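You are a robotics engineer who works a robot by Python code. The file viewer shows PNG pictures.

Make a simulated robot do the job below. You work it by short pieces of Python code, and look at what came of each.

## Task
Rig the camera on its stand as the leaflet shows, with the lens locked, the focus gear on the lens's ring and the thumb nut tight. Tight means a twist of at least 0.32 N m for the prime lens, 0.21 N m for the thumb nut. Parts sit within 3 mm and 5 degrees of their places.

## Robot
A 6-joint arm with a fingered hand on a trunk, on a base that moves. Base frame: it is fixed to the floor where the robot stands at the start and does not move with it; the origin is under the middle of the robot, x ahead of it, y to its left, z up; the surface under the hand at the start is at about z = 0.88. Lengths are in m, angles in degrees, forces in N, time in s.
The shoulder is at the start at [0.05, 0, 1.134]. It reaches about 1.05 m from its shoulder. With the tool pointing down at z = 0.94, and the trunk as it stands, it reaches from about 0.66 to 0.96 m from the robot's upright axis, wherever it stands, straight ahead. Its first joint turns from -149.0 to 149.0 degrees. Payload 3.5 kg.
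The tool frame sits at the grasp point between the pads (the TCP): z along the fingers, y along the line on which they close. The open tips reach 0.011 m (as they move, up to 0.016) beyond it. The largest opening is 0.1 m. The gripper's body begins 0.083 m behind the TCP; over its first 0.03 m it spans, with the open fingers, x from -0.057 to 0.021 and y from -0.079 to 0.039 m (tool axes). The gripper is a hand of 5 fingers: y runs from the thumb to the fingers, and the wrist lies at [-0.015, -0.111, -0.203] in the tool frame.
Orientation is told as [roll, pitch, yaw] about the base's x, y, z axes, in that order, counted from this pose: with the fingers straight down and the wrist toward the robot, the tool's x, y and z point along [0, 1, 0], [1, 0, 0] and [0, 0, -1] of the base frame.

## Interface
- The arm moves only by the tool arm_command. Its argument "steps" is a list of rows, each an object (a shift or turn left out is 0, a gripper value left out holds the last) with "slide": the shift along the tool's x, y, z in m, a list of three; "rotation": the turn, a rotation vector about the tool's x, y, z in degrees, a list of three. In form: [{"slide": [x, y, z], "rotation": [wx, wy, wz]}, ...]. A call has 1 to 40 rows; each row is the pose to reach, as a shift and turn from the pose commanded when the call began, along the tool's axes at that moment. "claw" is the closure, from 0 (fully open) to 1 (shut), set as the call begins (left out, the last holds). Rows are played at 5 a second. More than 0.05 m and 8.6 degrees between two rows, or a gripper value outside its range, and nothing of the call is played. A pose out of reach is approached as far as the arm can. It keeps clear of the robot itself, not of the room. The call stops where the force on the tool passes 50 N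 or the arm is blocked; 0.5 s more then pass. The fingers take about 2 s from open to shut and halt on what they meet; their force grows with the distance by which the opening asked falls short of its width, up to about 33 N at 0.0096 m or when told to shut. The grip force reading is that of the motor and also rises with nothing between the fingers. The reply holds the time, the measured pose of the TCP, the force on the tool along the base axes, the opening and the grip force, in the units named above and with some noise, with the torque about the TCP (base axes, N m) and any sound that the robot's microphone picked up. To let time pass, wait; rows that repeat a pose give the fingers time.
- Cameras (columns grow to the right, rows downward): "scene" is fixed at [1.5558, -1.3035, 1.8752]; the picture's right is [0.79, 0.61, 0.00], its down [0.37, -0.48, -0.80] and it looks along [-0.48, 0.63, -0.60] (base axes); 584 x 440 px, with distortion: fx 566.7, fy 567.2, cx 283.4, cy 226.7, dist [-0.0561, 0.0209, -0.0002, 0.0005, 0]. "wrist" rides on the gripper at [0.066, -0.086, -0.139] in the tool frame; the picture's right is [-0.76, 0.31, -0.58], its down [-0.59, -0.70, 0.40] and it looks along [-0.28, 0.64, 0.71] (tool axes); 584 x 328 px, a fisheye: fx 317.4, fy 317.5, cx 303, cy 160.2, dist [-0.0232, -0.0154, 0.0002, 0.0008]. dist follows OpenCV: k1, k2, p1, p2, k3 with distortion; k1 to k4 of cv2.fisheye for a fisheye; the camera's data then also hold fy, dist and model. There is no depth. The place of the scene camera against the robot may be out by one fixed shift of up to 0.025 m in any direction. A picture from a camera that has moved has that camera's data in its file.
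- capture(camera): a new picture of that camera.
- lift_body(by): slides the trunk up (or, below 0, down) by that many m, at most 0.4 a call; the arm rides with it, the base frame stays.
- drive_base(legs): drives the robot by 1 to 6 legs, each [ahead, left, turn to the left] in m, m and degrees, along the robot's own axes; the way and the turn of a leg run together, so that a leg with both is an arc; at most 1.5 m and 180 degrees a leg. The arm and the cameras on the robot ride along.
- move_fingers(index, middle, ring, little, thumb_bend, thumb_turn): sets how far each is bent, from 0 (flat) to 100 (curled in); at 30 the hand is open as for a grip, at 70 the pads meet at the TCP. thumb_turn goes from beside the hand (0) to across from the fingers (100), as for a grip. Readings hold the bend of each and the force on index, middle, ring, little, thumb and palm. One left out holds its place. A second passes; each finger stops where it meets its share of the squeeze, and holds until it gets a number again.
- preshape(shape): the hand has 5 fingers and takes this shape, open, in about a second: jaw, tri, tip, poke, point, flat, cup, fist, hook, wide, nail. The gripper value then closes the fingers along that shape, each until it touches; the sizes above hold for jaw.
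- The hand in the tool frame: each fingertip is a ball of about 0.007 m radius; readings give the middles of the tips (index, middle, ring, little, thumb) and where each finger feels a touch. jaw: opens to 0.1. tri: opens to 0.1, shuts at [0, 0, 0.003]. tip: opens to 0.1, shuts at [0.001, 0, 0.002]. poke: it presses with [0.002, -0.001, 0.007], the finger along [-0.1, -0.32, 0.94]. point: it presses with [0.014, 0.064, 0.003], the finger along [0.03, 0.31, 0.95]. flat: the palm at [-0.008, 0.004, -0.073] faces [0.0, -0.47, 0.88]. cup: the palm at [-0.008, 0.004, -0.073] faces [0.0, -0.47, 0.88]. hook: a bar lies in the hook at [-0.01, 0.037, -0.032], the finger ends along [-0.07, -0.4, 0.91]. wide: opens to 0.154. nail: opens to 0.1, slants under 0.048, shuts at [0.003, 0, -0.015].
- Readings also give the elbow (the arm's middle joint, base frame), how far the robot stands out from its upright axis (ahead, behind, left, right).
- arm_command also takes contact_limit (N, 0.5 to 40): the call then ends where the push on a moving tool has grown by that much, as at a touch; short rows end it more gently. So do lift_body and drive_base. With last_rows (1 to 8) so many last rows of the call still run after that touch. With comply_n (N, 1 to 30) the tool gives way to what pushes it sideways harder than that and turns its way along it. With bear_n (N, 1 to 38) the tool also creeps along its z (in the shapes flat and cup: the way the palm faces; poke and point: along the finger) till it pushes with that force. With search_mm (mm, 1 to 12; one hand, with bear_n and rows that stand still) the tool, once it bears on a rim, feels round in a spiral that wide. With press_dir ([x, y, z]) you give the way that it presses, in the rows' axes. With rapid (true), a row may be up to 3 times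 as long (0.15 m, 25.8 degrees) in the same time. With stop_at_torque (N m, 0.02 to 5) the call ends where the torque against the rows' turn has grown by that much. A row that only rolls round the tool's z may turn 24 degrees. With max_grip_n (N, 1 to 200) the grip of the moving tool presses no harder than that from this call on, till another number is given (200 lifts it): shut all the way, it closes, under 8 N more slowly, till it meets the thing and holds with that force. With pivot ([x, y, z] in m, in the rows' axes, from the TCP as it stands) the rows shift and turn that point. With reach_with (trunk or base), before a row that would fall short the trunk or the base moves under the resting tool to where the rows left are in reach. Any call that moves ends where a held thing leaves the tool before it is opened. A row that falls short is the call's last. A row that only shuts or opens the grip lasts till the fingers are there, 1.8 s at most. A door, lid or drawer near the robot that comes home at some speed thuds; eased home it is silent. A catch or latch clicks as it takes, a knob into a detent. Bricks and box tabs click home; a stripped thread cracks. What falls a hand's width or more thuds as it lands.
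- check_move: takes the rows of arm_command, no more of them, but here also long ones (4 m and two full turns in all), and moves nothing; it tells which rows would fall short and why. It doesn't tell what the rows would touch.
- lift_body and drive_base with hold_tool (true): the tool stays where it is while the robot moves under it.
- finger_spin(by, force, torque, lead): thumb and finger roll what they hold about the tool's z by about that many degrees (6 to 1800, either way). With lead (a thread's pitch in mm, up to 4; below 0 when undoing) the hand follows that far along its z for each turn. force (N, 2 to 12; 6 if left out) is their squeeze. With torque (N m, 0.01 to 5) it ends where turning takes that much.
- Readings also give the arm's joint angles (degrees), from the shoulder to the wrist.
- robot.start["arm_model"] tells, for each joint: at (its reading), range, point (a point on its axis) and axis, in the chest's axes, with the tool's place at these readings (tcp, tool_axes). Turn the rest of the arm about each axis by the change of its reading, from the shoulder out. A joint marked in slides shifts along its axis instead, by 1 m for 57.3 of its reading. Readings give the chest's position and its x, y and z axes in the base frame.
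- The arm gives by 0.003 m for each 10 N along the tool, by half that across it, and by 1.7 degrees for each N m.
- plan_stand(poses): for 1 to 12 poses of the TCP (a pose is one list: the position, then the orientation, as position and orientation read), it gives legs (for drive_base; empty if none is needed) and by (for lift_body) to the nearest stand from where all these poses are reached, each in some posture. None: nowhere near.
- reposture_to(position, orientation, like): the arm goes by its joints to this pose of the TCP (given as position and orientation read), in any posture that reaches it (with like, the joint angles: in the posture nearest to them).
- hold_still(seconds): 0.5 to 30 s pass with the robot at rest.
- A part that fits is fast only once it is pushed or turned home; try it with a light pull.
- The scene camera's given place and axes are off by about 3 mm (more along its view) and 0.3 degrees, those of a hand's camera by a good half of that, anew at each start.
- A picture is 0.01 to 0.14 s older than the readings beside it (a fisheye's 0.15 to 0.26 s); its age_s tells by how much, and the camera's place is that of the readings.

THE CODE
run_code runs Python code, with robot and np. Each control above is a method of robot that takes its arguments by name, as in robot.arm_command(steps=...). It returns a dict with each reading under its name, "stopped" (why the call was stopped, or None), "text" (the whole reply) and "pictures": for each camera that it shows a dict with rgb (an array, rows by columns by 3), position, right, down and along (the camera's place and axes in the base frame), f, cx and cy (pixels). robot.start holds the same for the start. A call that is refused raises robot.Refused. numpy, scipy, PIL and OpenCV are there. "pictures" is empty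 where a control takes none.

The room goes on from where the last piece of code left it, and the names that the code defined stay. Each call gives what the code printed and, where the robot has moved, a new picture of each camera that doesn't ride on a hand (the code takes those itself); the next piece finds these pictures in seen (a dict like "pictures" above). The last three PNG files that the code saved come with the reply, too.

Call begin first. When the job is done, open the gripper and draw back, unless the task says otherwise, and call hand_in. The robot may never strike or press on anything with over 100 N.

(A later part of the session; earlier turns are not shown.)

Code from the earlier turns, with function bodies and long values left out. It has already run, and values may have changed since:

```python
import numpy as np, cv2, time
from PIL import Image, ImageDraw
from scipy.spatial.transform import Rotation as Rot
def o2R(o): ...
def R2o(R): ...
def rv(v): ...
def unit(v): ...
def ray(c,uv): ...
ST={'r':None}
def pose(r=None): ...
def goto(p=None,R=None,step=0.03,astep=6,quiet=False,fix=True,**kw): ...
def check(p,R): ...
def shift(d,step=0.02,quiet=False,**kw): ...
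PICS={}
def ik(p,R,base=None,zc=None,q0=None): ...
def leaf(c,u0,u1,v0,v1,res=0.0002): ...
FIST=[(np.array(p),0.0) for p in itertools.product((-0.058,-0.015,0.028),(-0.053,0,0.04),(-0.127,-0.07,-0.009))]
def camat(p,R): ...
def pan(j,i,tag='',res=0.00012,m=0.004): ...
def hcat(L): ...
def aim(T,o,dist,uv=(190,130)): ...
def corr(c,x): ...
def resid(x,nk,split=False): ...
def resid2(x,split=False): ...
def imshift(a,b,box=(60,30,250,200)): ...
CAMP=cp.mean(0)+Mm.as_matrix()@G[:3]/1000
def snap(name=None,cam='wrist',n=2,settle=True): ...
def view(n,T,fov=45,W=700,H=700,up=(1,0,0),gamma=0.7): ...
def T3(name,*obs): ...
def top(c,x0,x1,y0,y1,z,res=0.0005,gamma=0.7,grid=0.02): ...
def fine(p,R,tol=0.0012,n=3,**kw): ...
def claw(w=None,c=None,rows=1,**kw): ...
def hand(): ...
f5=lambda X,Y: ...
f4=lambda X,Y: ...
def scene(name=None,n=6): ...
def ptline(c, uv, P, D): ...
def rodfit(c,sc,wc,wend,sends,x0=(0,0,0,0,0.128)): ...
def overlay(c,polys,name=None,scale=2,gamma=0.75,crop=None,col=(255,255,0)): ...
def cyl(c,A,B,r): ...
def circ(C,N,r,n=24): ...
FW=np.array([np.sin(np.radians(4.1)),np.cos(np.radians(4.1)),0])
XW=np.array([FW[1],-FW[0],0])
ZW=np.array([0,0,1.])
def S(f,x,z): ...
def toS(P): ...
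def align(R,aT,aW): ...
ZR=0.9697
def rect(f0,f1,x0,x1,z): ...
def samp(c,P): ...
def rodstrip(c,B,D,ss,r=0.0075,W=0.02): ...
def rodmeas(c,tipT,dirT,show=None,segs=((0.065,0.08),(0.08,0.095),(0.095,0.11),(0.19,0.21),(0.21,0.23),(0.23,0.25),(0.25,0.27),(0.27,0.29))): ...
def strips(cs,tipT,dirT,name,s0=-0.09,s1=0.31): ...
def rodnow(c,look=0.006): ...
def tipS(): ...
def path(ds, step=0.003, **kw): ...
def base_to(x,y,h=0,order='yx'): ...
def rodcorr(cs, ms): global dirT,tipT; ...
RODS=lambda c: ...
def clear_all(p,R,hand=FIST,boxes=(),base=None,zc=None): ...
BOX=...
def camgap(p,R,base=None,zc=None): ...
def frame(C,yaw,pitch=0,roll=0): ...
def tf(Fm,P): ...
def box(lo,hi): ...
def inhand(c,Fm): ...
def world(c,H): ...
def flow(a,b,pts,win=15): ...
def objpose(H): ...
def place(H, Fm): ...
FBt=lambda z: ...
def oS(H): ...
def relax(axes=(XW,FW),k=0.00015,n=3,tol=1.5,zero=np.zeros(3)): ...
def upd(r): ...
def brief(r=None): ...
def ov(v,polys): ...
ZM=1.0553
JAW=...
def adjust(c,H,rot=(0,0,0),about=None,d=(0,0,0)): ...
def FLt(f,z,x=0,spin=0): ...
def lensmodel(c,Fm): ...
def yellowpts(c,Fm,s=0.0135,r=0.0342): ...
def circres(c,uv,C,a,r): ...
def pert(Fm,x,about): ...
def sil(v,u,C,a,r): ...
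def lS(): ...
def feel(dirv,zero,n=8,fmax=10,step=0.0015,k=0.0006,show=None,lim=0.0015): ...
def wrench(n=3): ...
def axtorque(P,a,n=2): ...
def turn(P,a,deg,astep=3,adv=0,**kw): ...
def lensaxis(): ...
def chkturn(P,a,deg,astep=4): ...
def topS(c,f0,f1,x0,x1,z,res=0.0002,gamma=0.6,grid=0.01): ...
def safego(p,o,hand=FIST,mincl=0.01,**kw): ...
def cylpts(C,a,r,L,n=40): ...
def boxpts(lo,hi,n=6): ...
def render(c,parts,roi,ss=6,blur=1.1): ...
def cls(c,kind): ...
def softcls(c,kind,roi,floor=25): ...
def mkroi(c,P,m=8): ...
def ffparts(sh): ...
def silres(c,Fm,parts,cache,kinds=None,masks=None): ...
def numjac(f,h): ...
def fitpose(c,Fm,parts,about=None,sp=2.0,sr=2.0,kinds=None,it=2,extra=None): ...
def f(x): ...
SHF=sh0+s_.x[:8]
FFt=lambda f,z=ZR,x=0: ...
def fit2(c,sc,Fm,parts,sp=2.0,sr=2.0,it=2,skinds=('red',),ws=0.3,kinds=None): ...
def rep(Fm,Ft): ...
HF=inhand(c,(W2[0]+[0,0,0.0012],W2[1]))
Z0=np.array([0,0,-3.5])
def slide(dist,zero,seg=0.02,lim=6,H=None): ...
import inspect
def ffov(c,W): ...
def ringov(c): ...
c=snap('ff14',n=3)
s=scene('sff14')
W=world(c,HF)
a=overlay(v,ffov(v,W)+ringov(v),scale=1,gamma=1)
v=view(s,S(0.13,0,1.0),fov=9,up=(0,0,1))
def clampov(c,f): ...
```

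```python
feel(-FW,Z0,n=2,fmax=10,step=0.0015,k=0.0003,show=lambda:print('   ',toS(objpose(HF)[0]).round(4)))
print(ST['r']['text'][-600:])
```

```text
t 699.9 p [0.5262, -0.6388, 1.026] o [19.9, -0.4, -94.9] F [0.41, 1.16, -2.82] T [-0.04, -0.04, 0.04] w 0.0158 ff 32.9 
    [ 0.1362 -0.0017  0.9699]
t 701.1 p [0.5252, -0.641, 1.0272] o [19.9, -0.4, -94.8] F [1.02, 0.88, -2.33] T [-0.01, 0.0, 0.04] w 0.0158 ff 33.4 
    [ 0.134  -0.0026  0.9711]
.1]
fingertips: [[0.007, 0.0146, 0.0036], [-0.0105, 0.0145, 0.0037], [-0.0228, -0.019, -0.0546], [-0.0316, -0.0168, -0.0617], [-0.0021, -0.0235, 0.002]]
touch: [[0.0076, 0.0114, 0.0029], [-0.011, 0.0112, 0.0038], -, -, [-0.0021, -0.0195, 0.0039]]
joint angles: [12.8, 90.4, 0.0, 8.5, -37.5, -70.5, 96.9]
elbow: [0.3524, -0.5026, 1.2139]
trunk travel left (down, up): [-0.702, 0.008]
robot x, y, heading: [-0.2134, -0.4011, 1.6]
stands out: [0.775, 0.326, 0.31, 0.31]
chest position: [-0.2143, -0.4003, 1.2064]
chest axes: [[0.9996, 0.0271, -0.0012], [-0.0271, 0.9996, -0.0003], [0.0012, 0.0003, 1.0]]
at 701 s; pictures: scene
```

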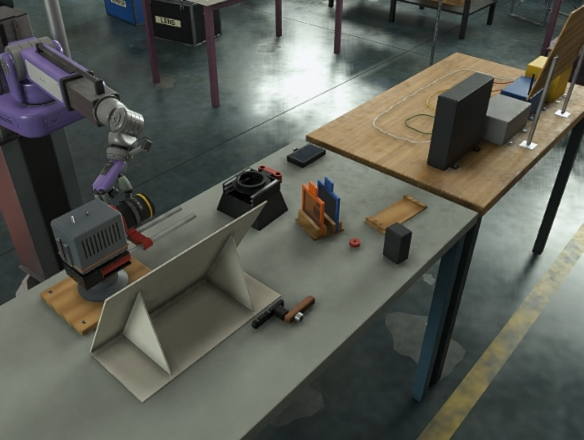

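```python
def ffcheck(name):
    c=snap(name,n=3); s=scene('s'+name,n=10)
    W=world(c,HF); rep(W,FFt(0.1375))
    v=view(c,S(0.113,-0.035,1.04),fov=40,W=900,H=900,up=ZW,gamma=0.6)
    a=overlay(v,ffov(v,W)+ringov(v),scale=1,gamma=1)
    Image.fromarray(np.hstack([v['rgb'],a])).save('a.png')
    v=view(s,S(0.13,0,1.0),fov=9,up=(0,0,1))
    Image.fromarray(np.hstack([v['rgb'],overlay(v,clampov(v,0.1375)+ringov(v),scale=1,gamma=1)])).save('b.png')
ffcheck('ff15')
```

```text
offset in stand axes (f,x,z) mm [-3.5 -1.5  0.8] rot (about x,f,z) [ 0.24 -0.05  0.  ]
at 702 s; pictures: scene, a.png, b.png
```

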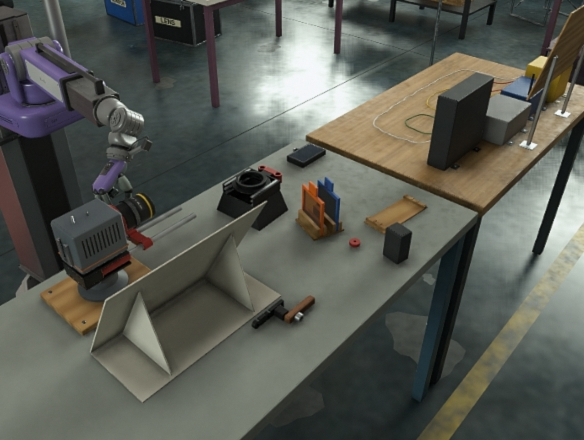

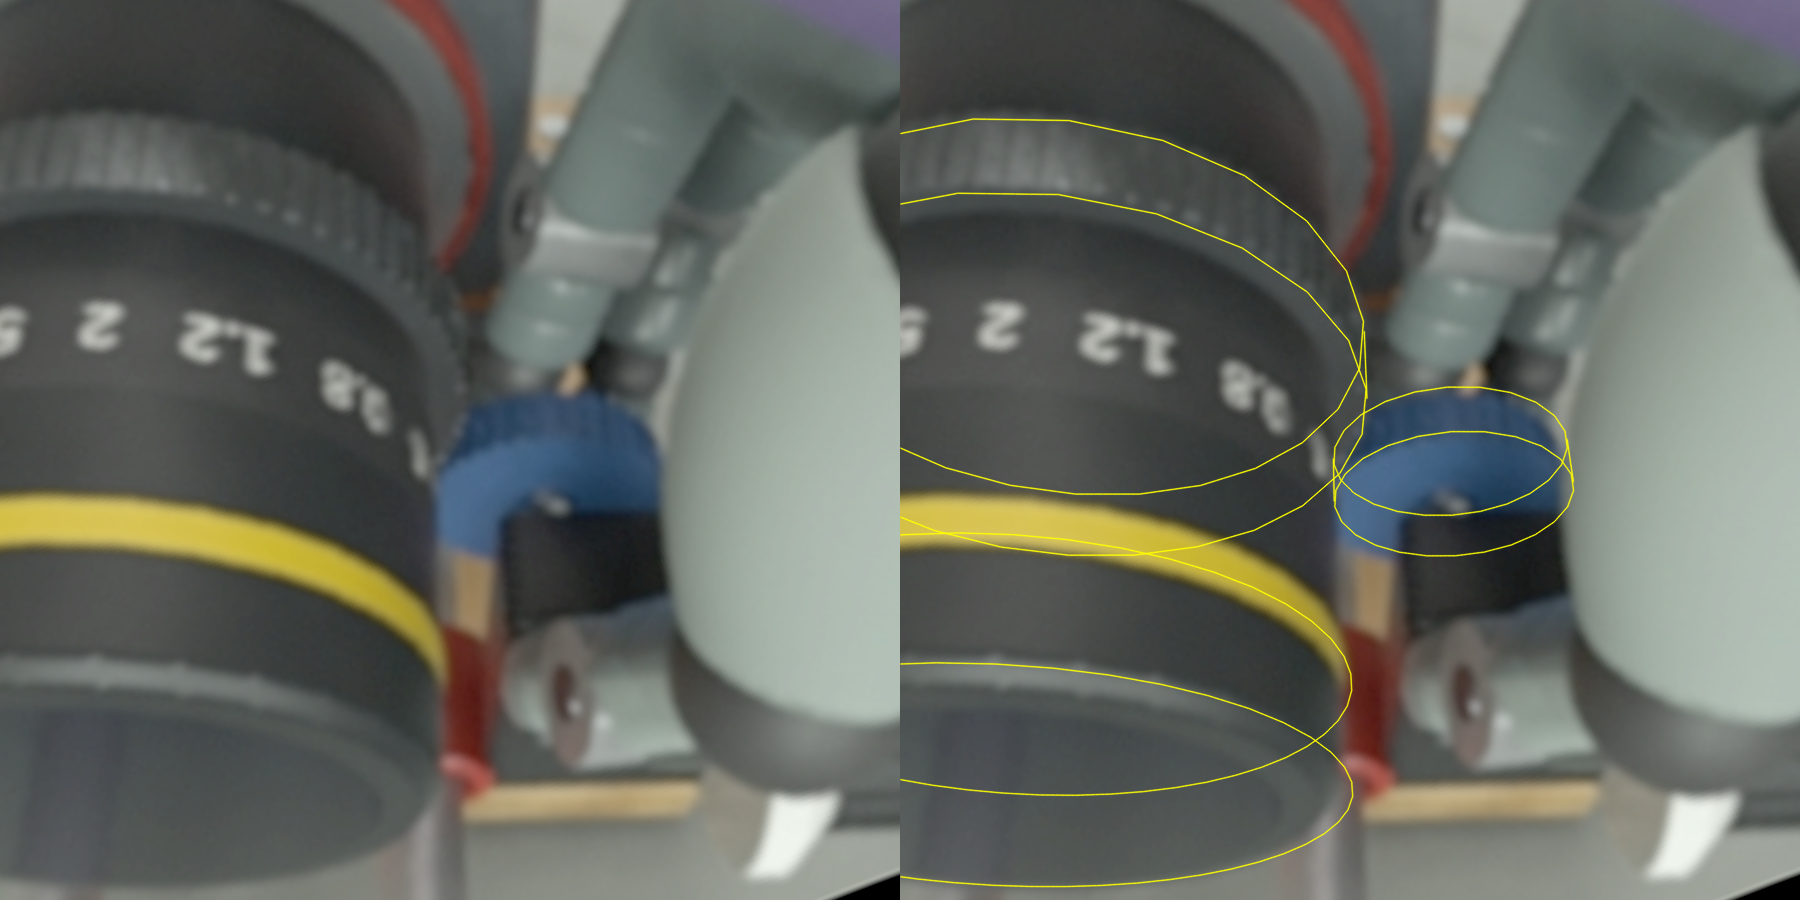

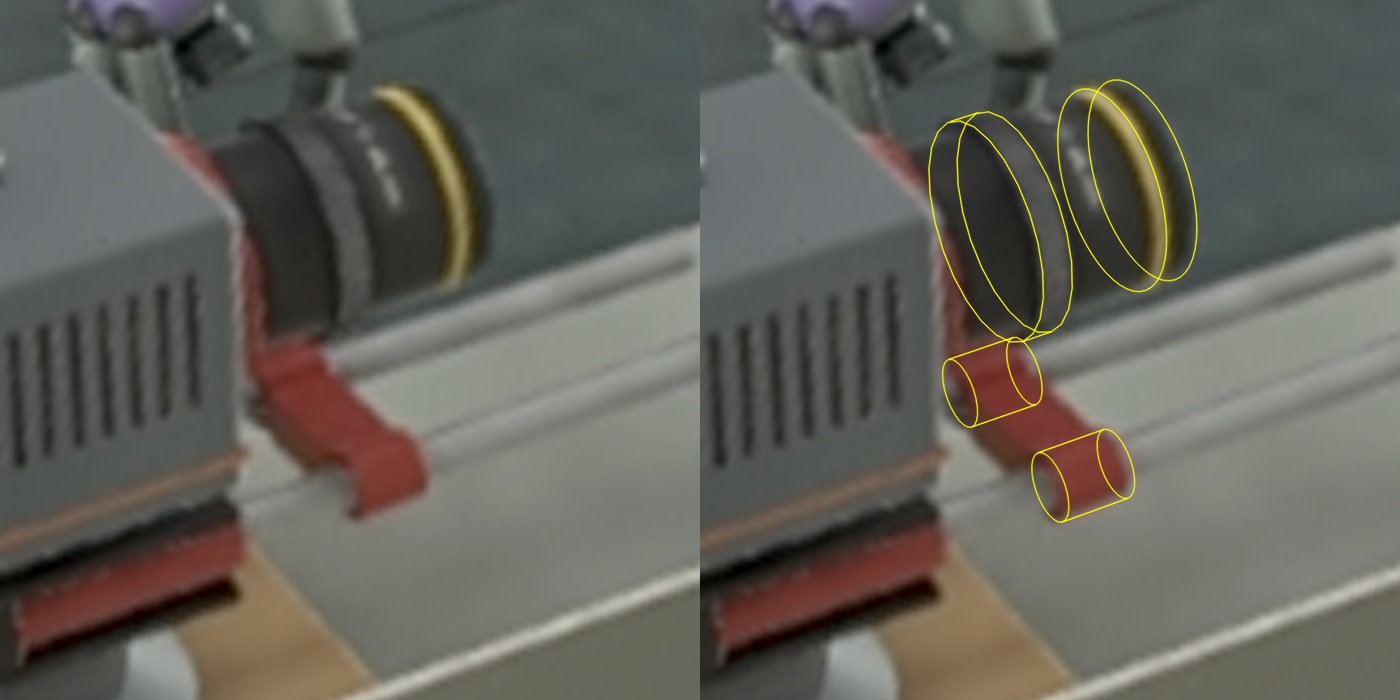

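```python
claw(c=1,rows=3,max_grip_n=6); hand()
claw(0.046,rows=4); hand()
ffcheck('ff16')
```

```text
t 702.6 p [0.5256, -0.6415, 1.0258] o [19.8, -0.6, -95.0] F [0.54, 0.72, -2.56] T [-0.06, 0.0, -0.05] w 0.0236 ff 7.3 
bend [64.0, 62.0, 100.0, 100.0, 58.0, 100.0] ff [3.0, 4.7, 0.0, 0.0, 7.7, 0.1] tips [[0.0094, 0.0158, 0.0036], [-0.0097, 0.0163, 0.0039], [-0.0232, -0.019, -0.0563], [-0.0325, -0.0171, -0.0629], [-0.0008, -0.0237, 0.003]] {'touch': [[0.0094, 0.0107, 0.0033], [-0.0086, 0.0108, 0.0041], None, None, [-0.0009, -0.0187, 0.0036]]}
t 704.5 p [0.5246, -0.6405, 1.0261] o [19.9, -0.5, -95.0] F [-0.16, 0.21, -0.76] T [0.02, 0.0, 0.01] w 0.0472 ff 0.1 
bend [52.0, 51.0, 94.0, 96.0, 50.0, 100.0] ff [0.0, 0.1, 0.0, 0.0, 0.0, 0.0] tips [[0.0087, 0.0302, 0.0035], [-0.0098, 0.0317, 0.0043], [-0.0219, -0.0173, -0.0408], [-0.0323, -0.0161, -0.0493], [0.0, -0.0305, 0.0022]] {}
offset in stand axes (f,x,z) mm [-2.9 -2.1  1.1] rot (about x,f,z) [ 0.22 -0.05 -0.13]
at 705 s; pictures: scene, a.png, b.png
```

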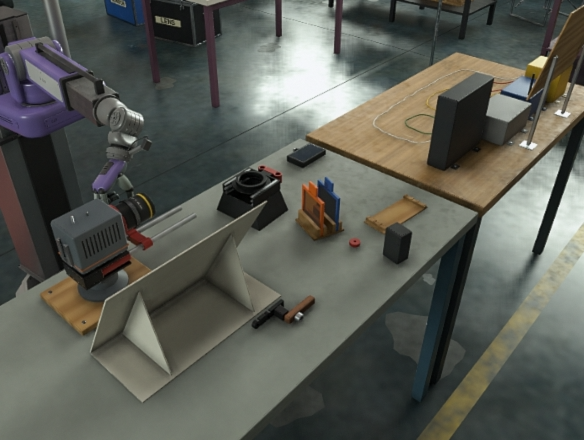

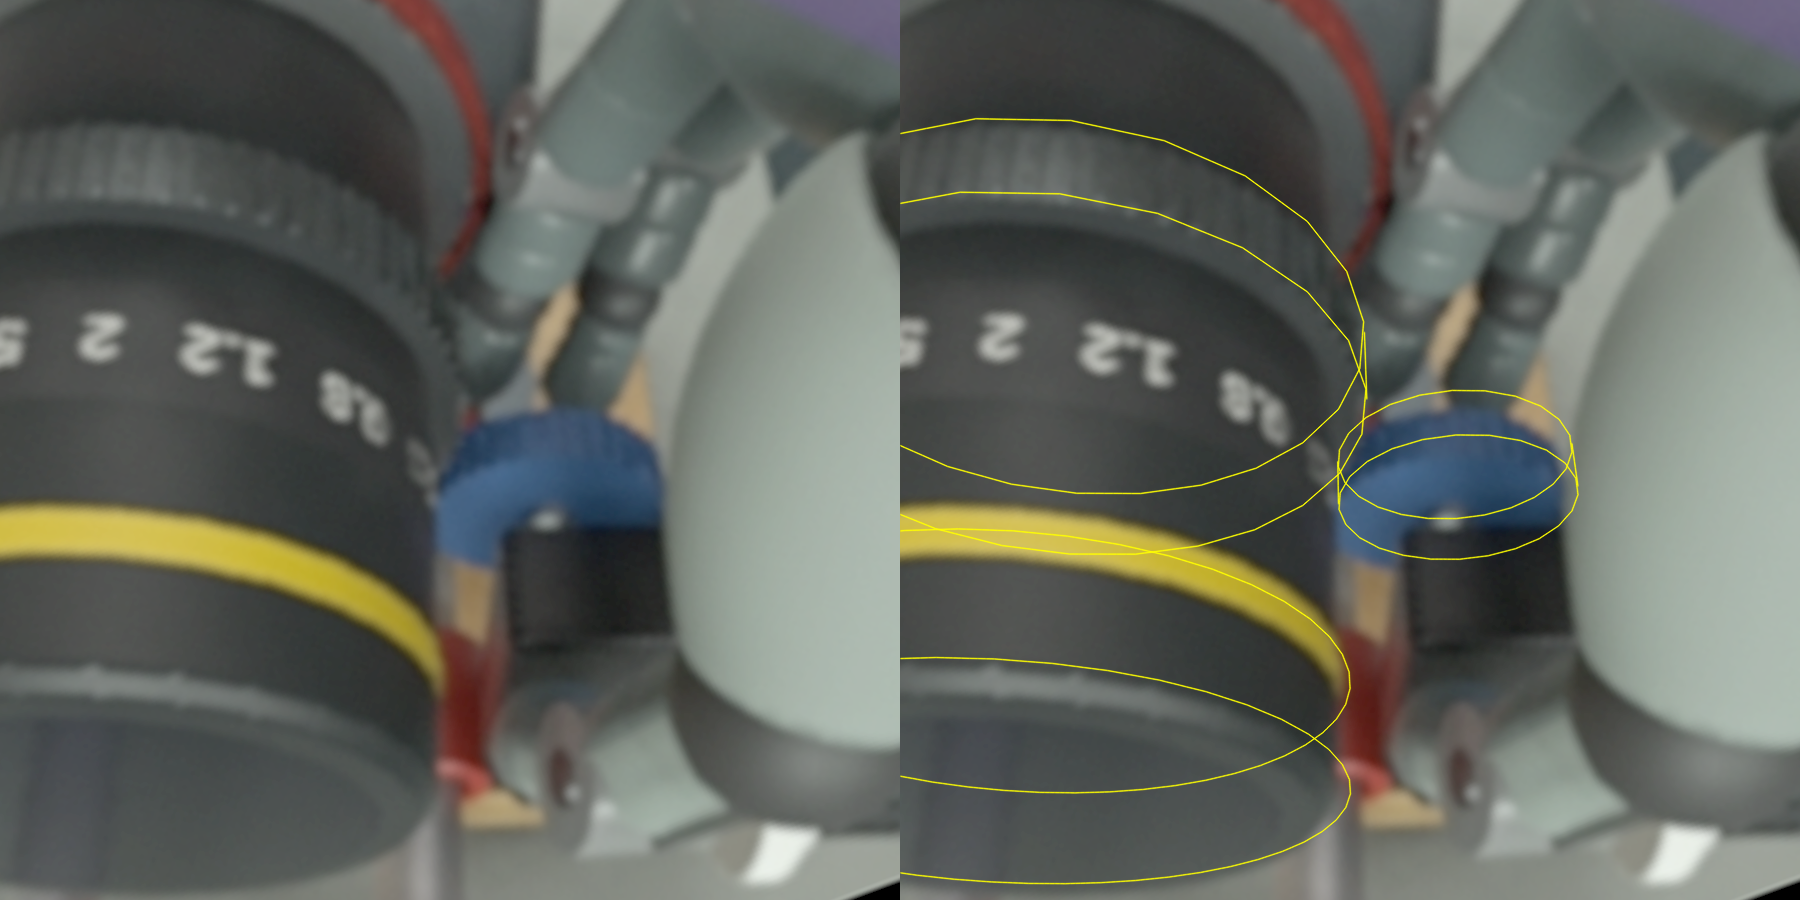

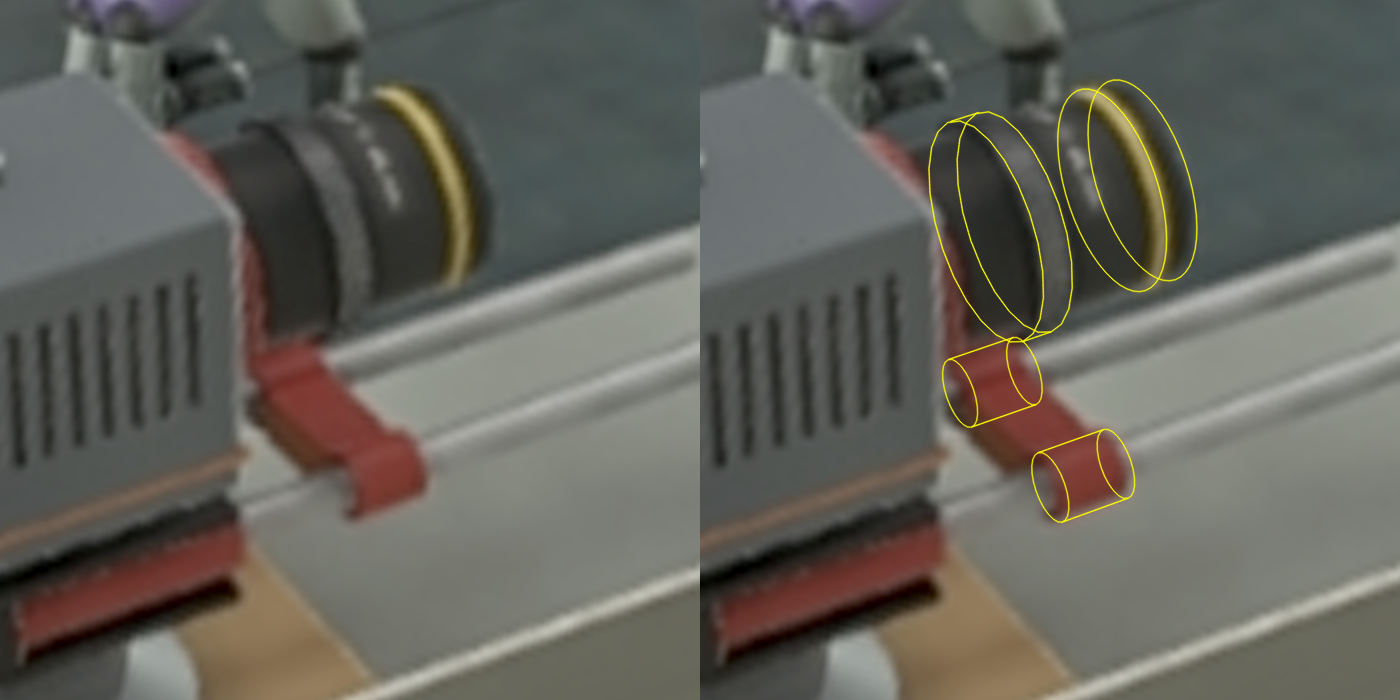

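```python
d=unit(-XW*0.6+ZW*0.8)
shift(d*0.03+FW*0.003,step=0.006,contact_limit=4)
shift(d*0.08,step=0.02,contact_limit=5)
claw(0.046,max_grip_n=200)
c=snap('ff17',n=3)
Image.fromarray(overlay(c,[],scale=2)).save('a.png')
v=view(c,S(0.113,-0.035,1.04),fov=30,W=900,H=900,up=ZW,gamma=0.6)
Image.fromarray(np.hstack([v['rgb'],overlay(v,ffov(v,FFt(0.1366))+ringov(v)+clampov(v,0.1366),scale=1,gamma=1)])).save('b.png')
print(toS(c['position']))
```

```text
t 706.8 p [0.5086, -0.6374, 1.0485] o [19.9, -0.5, -95.0] F [0.1, 0.5, -0.4] T [0.01, 0.0, 0.04] w 0.0472 ff 0.1 
t 710.7 p [0.458, -0.6341, 1.1111] o [19.9, -0.5, -95.0] F [-0.1, 0.0, -0.4] T [0.04, -0.02, -0.04] w 0.0472 ff 0.1 
t 711.0 p [0.458, -0.6341, 1.1111] o [19.9, -0.5, -95.0] F [0.17, -0.11, -0.31] T [-0.01, -0.02, 0.0] w 0.0472 ff 0.0 
[ 0.2065 -0.1001  1.264 ]
at 712 s; pictures: scene, a.png, b.png
```

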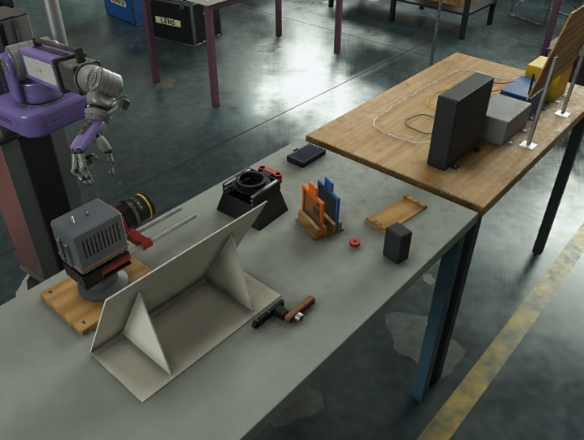

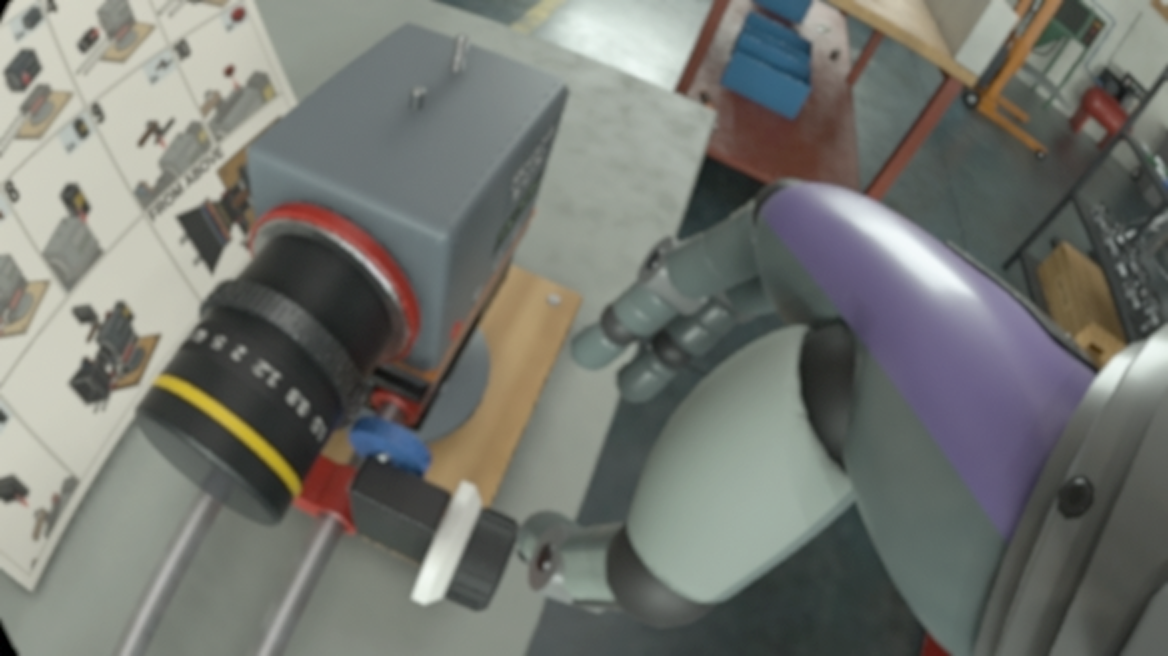

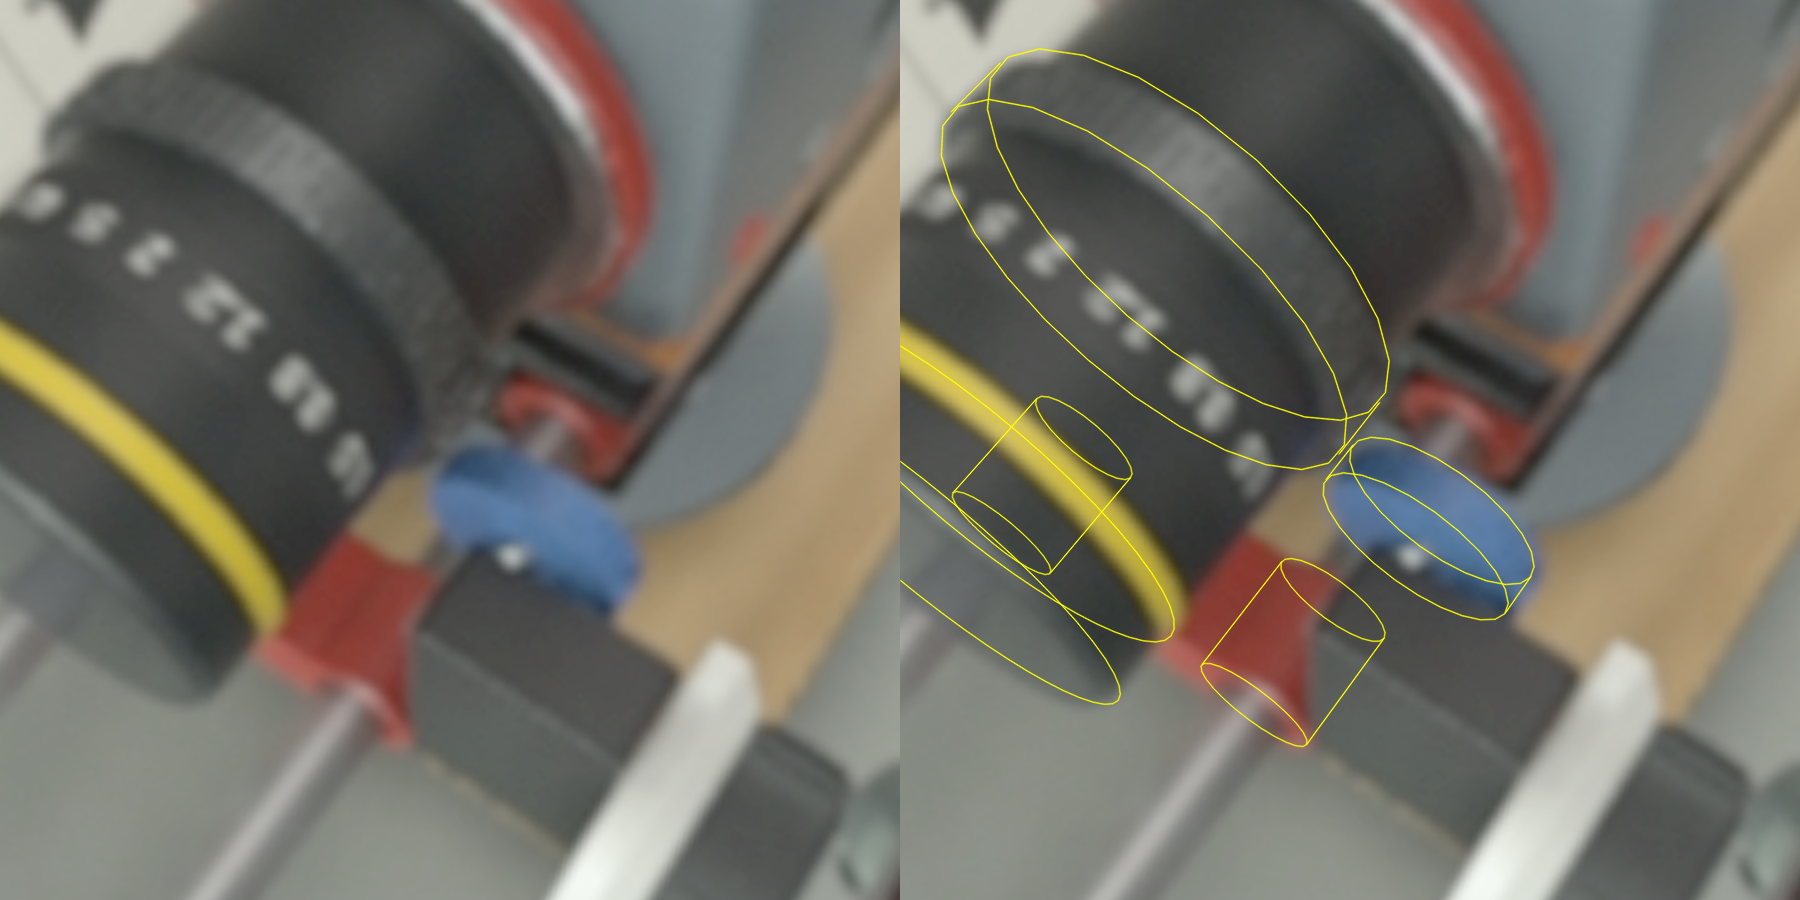

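```python
p,R=pose()
tgt=p-FW*(0.2065-0.111)
print(check(tgt,R))
goto(tgt,R,step=0.02,contact_limit=5)
c=snap('ff18',n=4); print(toS(c['position']))
Image.fromarray(overlay(c,[],scale=2)).save('a.png')
Image.fromarray(topS(c,0.06,0.18,-0.10,0.05,1.04,res=0.00015)).save('b.png')
```

```text
every row is in reach
fingertips at the last pose, as now bent (base frame): [[0.461, -0.759, 1.113], [0.444, -0.759, 1.106], [0.42, -0.708, 1.143], [0.407, -0.708, 1.147], [0.457, -0.697, 1.111]]
None
t 715.8 p [0.4528, -0.7278, 1.1151] o [19.9, -0.5, -95.0] F [0.5, -0.9, 0.6] T [-0.01, 0.02, -0.02] w 0.0472 ff 0.1 
[ 0.1125 -0.0996  1.2668]
at 716 s; pictures: scene, a.png, b.png
```

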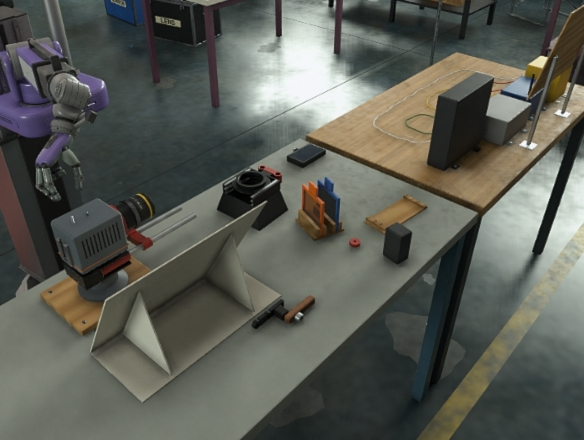

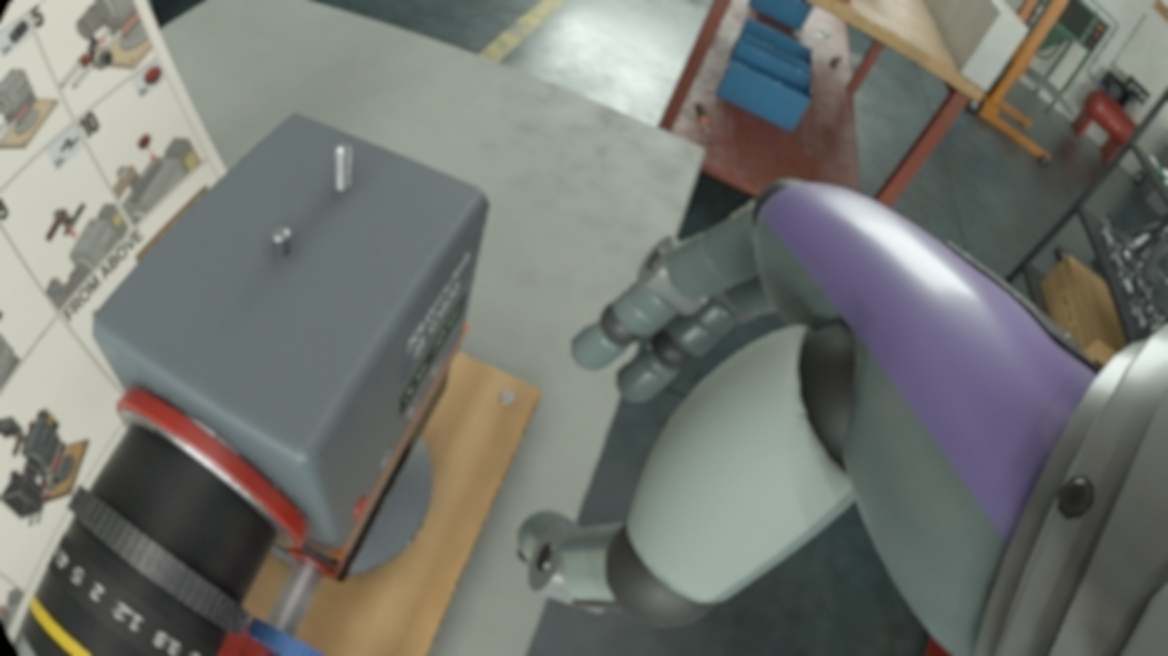

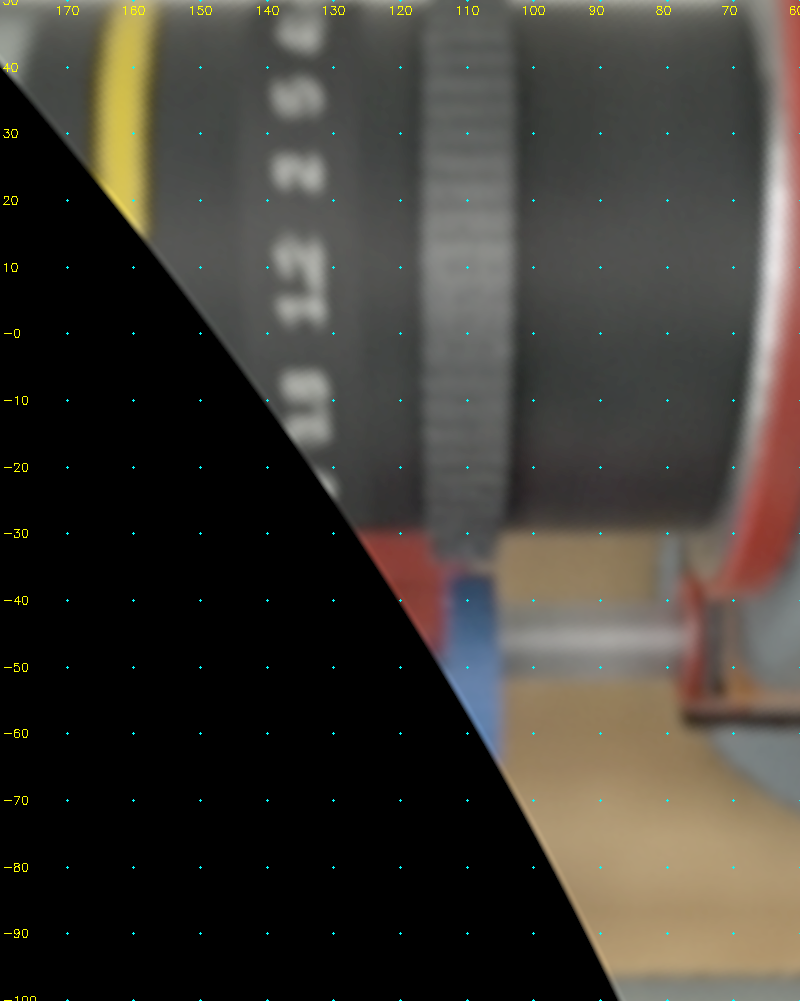

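```python
del BOX['ff']; BOX['ffr']=([0.43,-0.65,0.95],[0.63,-0.6,1.06])
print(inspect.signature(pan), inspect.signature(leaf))
p,R=pose()
goto([0.45,-0.62,1.22],R)
print(ik([0.48,-0.45,1.22],o2R([0,0,-30])), camgap([0.48,-0.45,1.22],[0,0,-30]))
safego([0.48,-0.45,1.22],[0,0,-30],hand=JAW)
base_to(-0.2,-0.22)
c=snap('M0'); Image.fromarray(overlay(c,[],scale=2)).save('a.png')
```

```text
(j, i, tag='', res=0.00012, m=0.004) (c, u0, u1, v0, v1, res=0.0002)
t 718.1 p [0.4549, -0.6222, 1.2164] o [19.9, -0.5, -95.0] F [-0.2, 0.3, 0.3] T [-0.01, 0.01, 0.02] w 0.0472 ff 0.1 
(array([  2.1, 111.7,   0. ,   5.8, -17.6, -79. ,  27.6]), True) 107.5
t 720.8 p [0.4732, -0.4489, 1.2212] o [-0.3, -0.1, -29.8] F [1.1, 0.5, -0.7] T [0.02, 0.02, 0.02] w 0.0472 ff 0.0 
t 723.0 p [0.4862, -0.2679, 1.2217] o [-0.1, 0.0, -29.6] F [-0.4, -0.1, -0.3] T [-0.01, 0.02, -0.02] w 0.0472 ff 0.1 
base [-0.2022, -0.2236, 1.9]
at 724 s; pictures: scene, a.png
```

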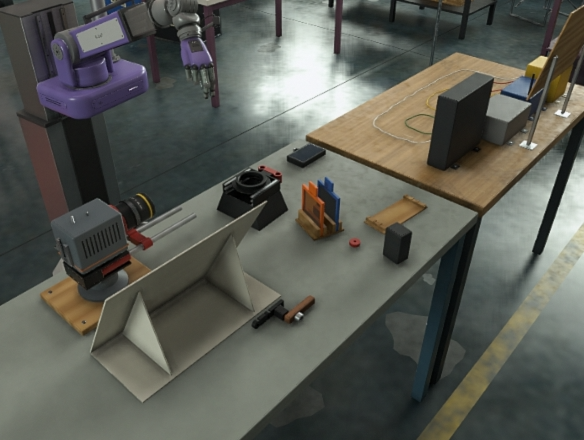

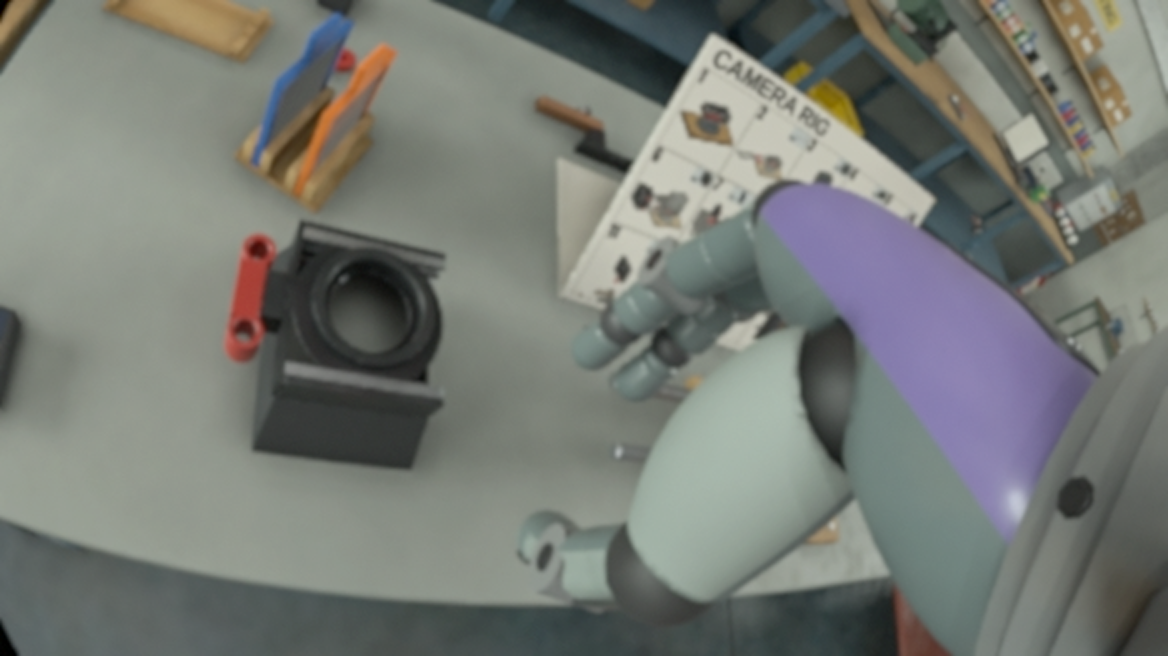

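```python
from scipy.optimize import minimize
def planview(T,d,dist,uv=(200,150),hand=FIST,yaws=range(-130,41,10),base=None,zc=None,verbose=True):
    # tool pose whose camera looks along d at T; picks the roll about the view ray with best clearance and least tilt
    d=unit(d); c0=camat(np.zeros(3),np.eye(3)); rt=ray(c0,uv); best=[]
    ax=np.cross(rt,d); R0_=rv(unit(ax)*np.degrees(np.arccos(np.clip(rt@d,-1,1))))
    for a in range(0,360,10):
        R=rv(d*a)@R0_; p=np.array(T)-d*dist-R@CAMP
        q,ok=ik(p,R,base=base,zc=zc)
        if not ok: continue
        cg=camgap(p,R,base,zc); cl=clear_all(p,R,hand,BOX,base,zc); m=min(cl.values())
        if cg<55 or m<0.03 or abs(q[5])<15: continue
        ang=np.degrees(Rot.from_matrix(pose()[1].T@R).magnitude())
        best.append((ang-200*min(m,0.08),p,R,cl,q,cg))
    best.sort(key=lambda t:t[0])
    if not best: print('none'); return None
    b=best[0]
    if verbose: print(b[1].round(3),R2o(b[2]).round(0),'mincl',min(b[3].items(),key=lambda t:t[1]),b[4],b[5])
    return b[1],b[2]
TM=np.array([0.635,-0.26,0.955])
upd(robot.preshape(shape='fist'))
VV=[planview(TM,d,dist) for d,dist in [((0,0,-1),0.22),((0.3,0.75,-0.6),0.22),((0.8,0,-0.55),0.22),((0.3,-0.75,-0.6),0.22)]]
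```

```text
none
[ 0.675 -0.301  1.017] [-28. -14.  98.] mincl ('matte', 0.035) [  19.2   87.5    0.    18.8   57.   -88.  -124.2] 59.7
[ 0.616 -0.303  1.025] [-38.  -9.  40.] mincl ('matte', 0.033) [  9.6  86.9   0.    6.8  20.6 -30.8 -70. ] 97.4
[ 0.581 -0.26   1.02 ] [-31. -12. -35.] mincl ('matte', 0.031) [ -8.5  87.3   0.   11.4 -56.4 -75.6  46.8] 124.6
at 725 s; pictures: scene
```

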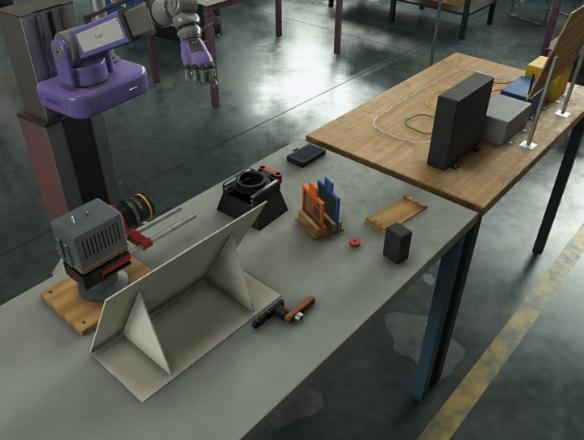

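```python
for i,(d,dist) in enumerate([((0.3,-0.75,-0.6),0.25),((0.8,0,-0.55),0.25),((0.05,-0.05,-1),0.25)]):
    v=planview(TM,d,dist)
    if v is None: continue
    p,R=v
    q,Q=pose()
    if i>0: goto(q+[0,0,0.04],Q,quiet=True)
    safego(p+[0,0,0.04],R,quiet=True); safego(p,R)
    snap(f'M{i+1}',n=3)
ims=[view(f'M{i}',TM,fov=50,W=700,H=700,up=(0,0,1) if i<3 else (1,0,0),gamma=0.5)['rgb'] for i in (1,2,3) if f'M{i}' in PICS]
Image.fromarray(np.hstack(ims)).save('a.png')
```

```text
[ 0.565 -0.235  1.031] [-24. -16. -42.] mincl ('matte', 0.045) [-10.9  88.1   0.   10.5 -57.  -78.6  57.6] 130.9
t 727.9 p [0.5629, -0.2368, 1.0301] o [-23.6, -15.7, -42.6] F [-0.7, -0.2, 1.0] T [0.0, 0.0, -0.02] w 0.0001 ff 0.2 
[ 0.563 -0.324  1.001] [  2. -23.  -2.] mincl ('matte', 0.037) [ 14.4  83.3   0.    4.1  26.1 -26.1 -28. ] 108.7
t 732.6 p [0.5634, -0.3217, 0.9986] o [2.5, -23.4, -1.8] F [0.3, 0.6, -0.3] T [0.0, 0.0, -0.02] w 0.0001 ff 0.1 
[ 0.621 -0.319  1.043] [ -2.  29. -10.] mincl ('matte', 0.055) [  9.5  94.9   0.   17.4  -2.  -87.    0.9] 81.6
t 736.8 p [0.6206, -0.3198, 1.0418] o [-1.7, 29.0, -9.1] F [0.2, 0.2, 0.1] T [0.01, -0.02, 0.01] w 0.0001 ff 0.0
at 737 s; pictures: scene
```

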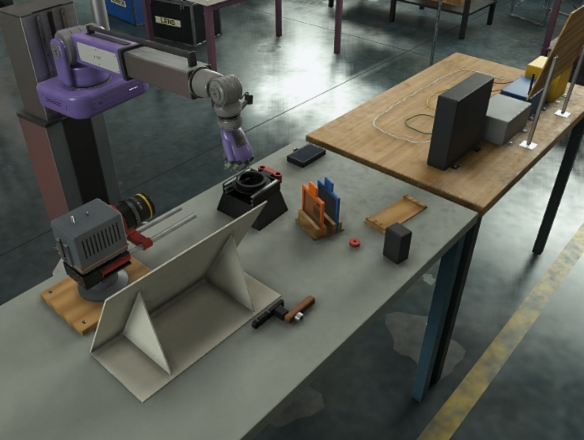

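```python
for i,n in zip((1,2,3),'abc'):
    Image.fromarray(view(f'M{i}',TM,fov=50,W=900,H=900,up=(0,0,1) if i<3 else (1,0,0),gamma=0.5)['rgb']).save(n+'.png')
```

```text
at 737 s; pictures: a.png, b.png, c.png
```

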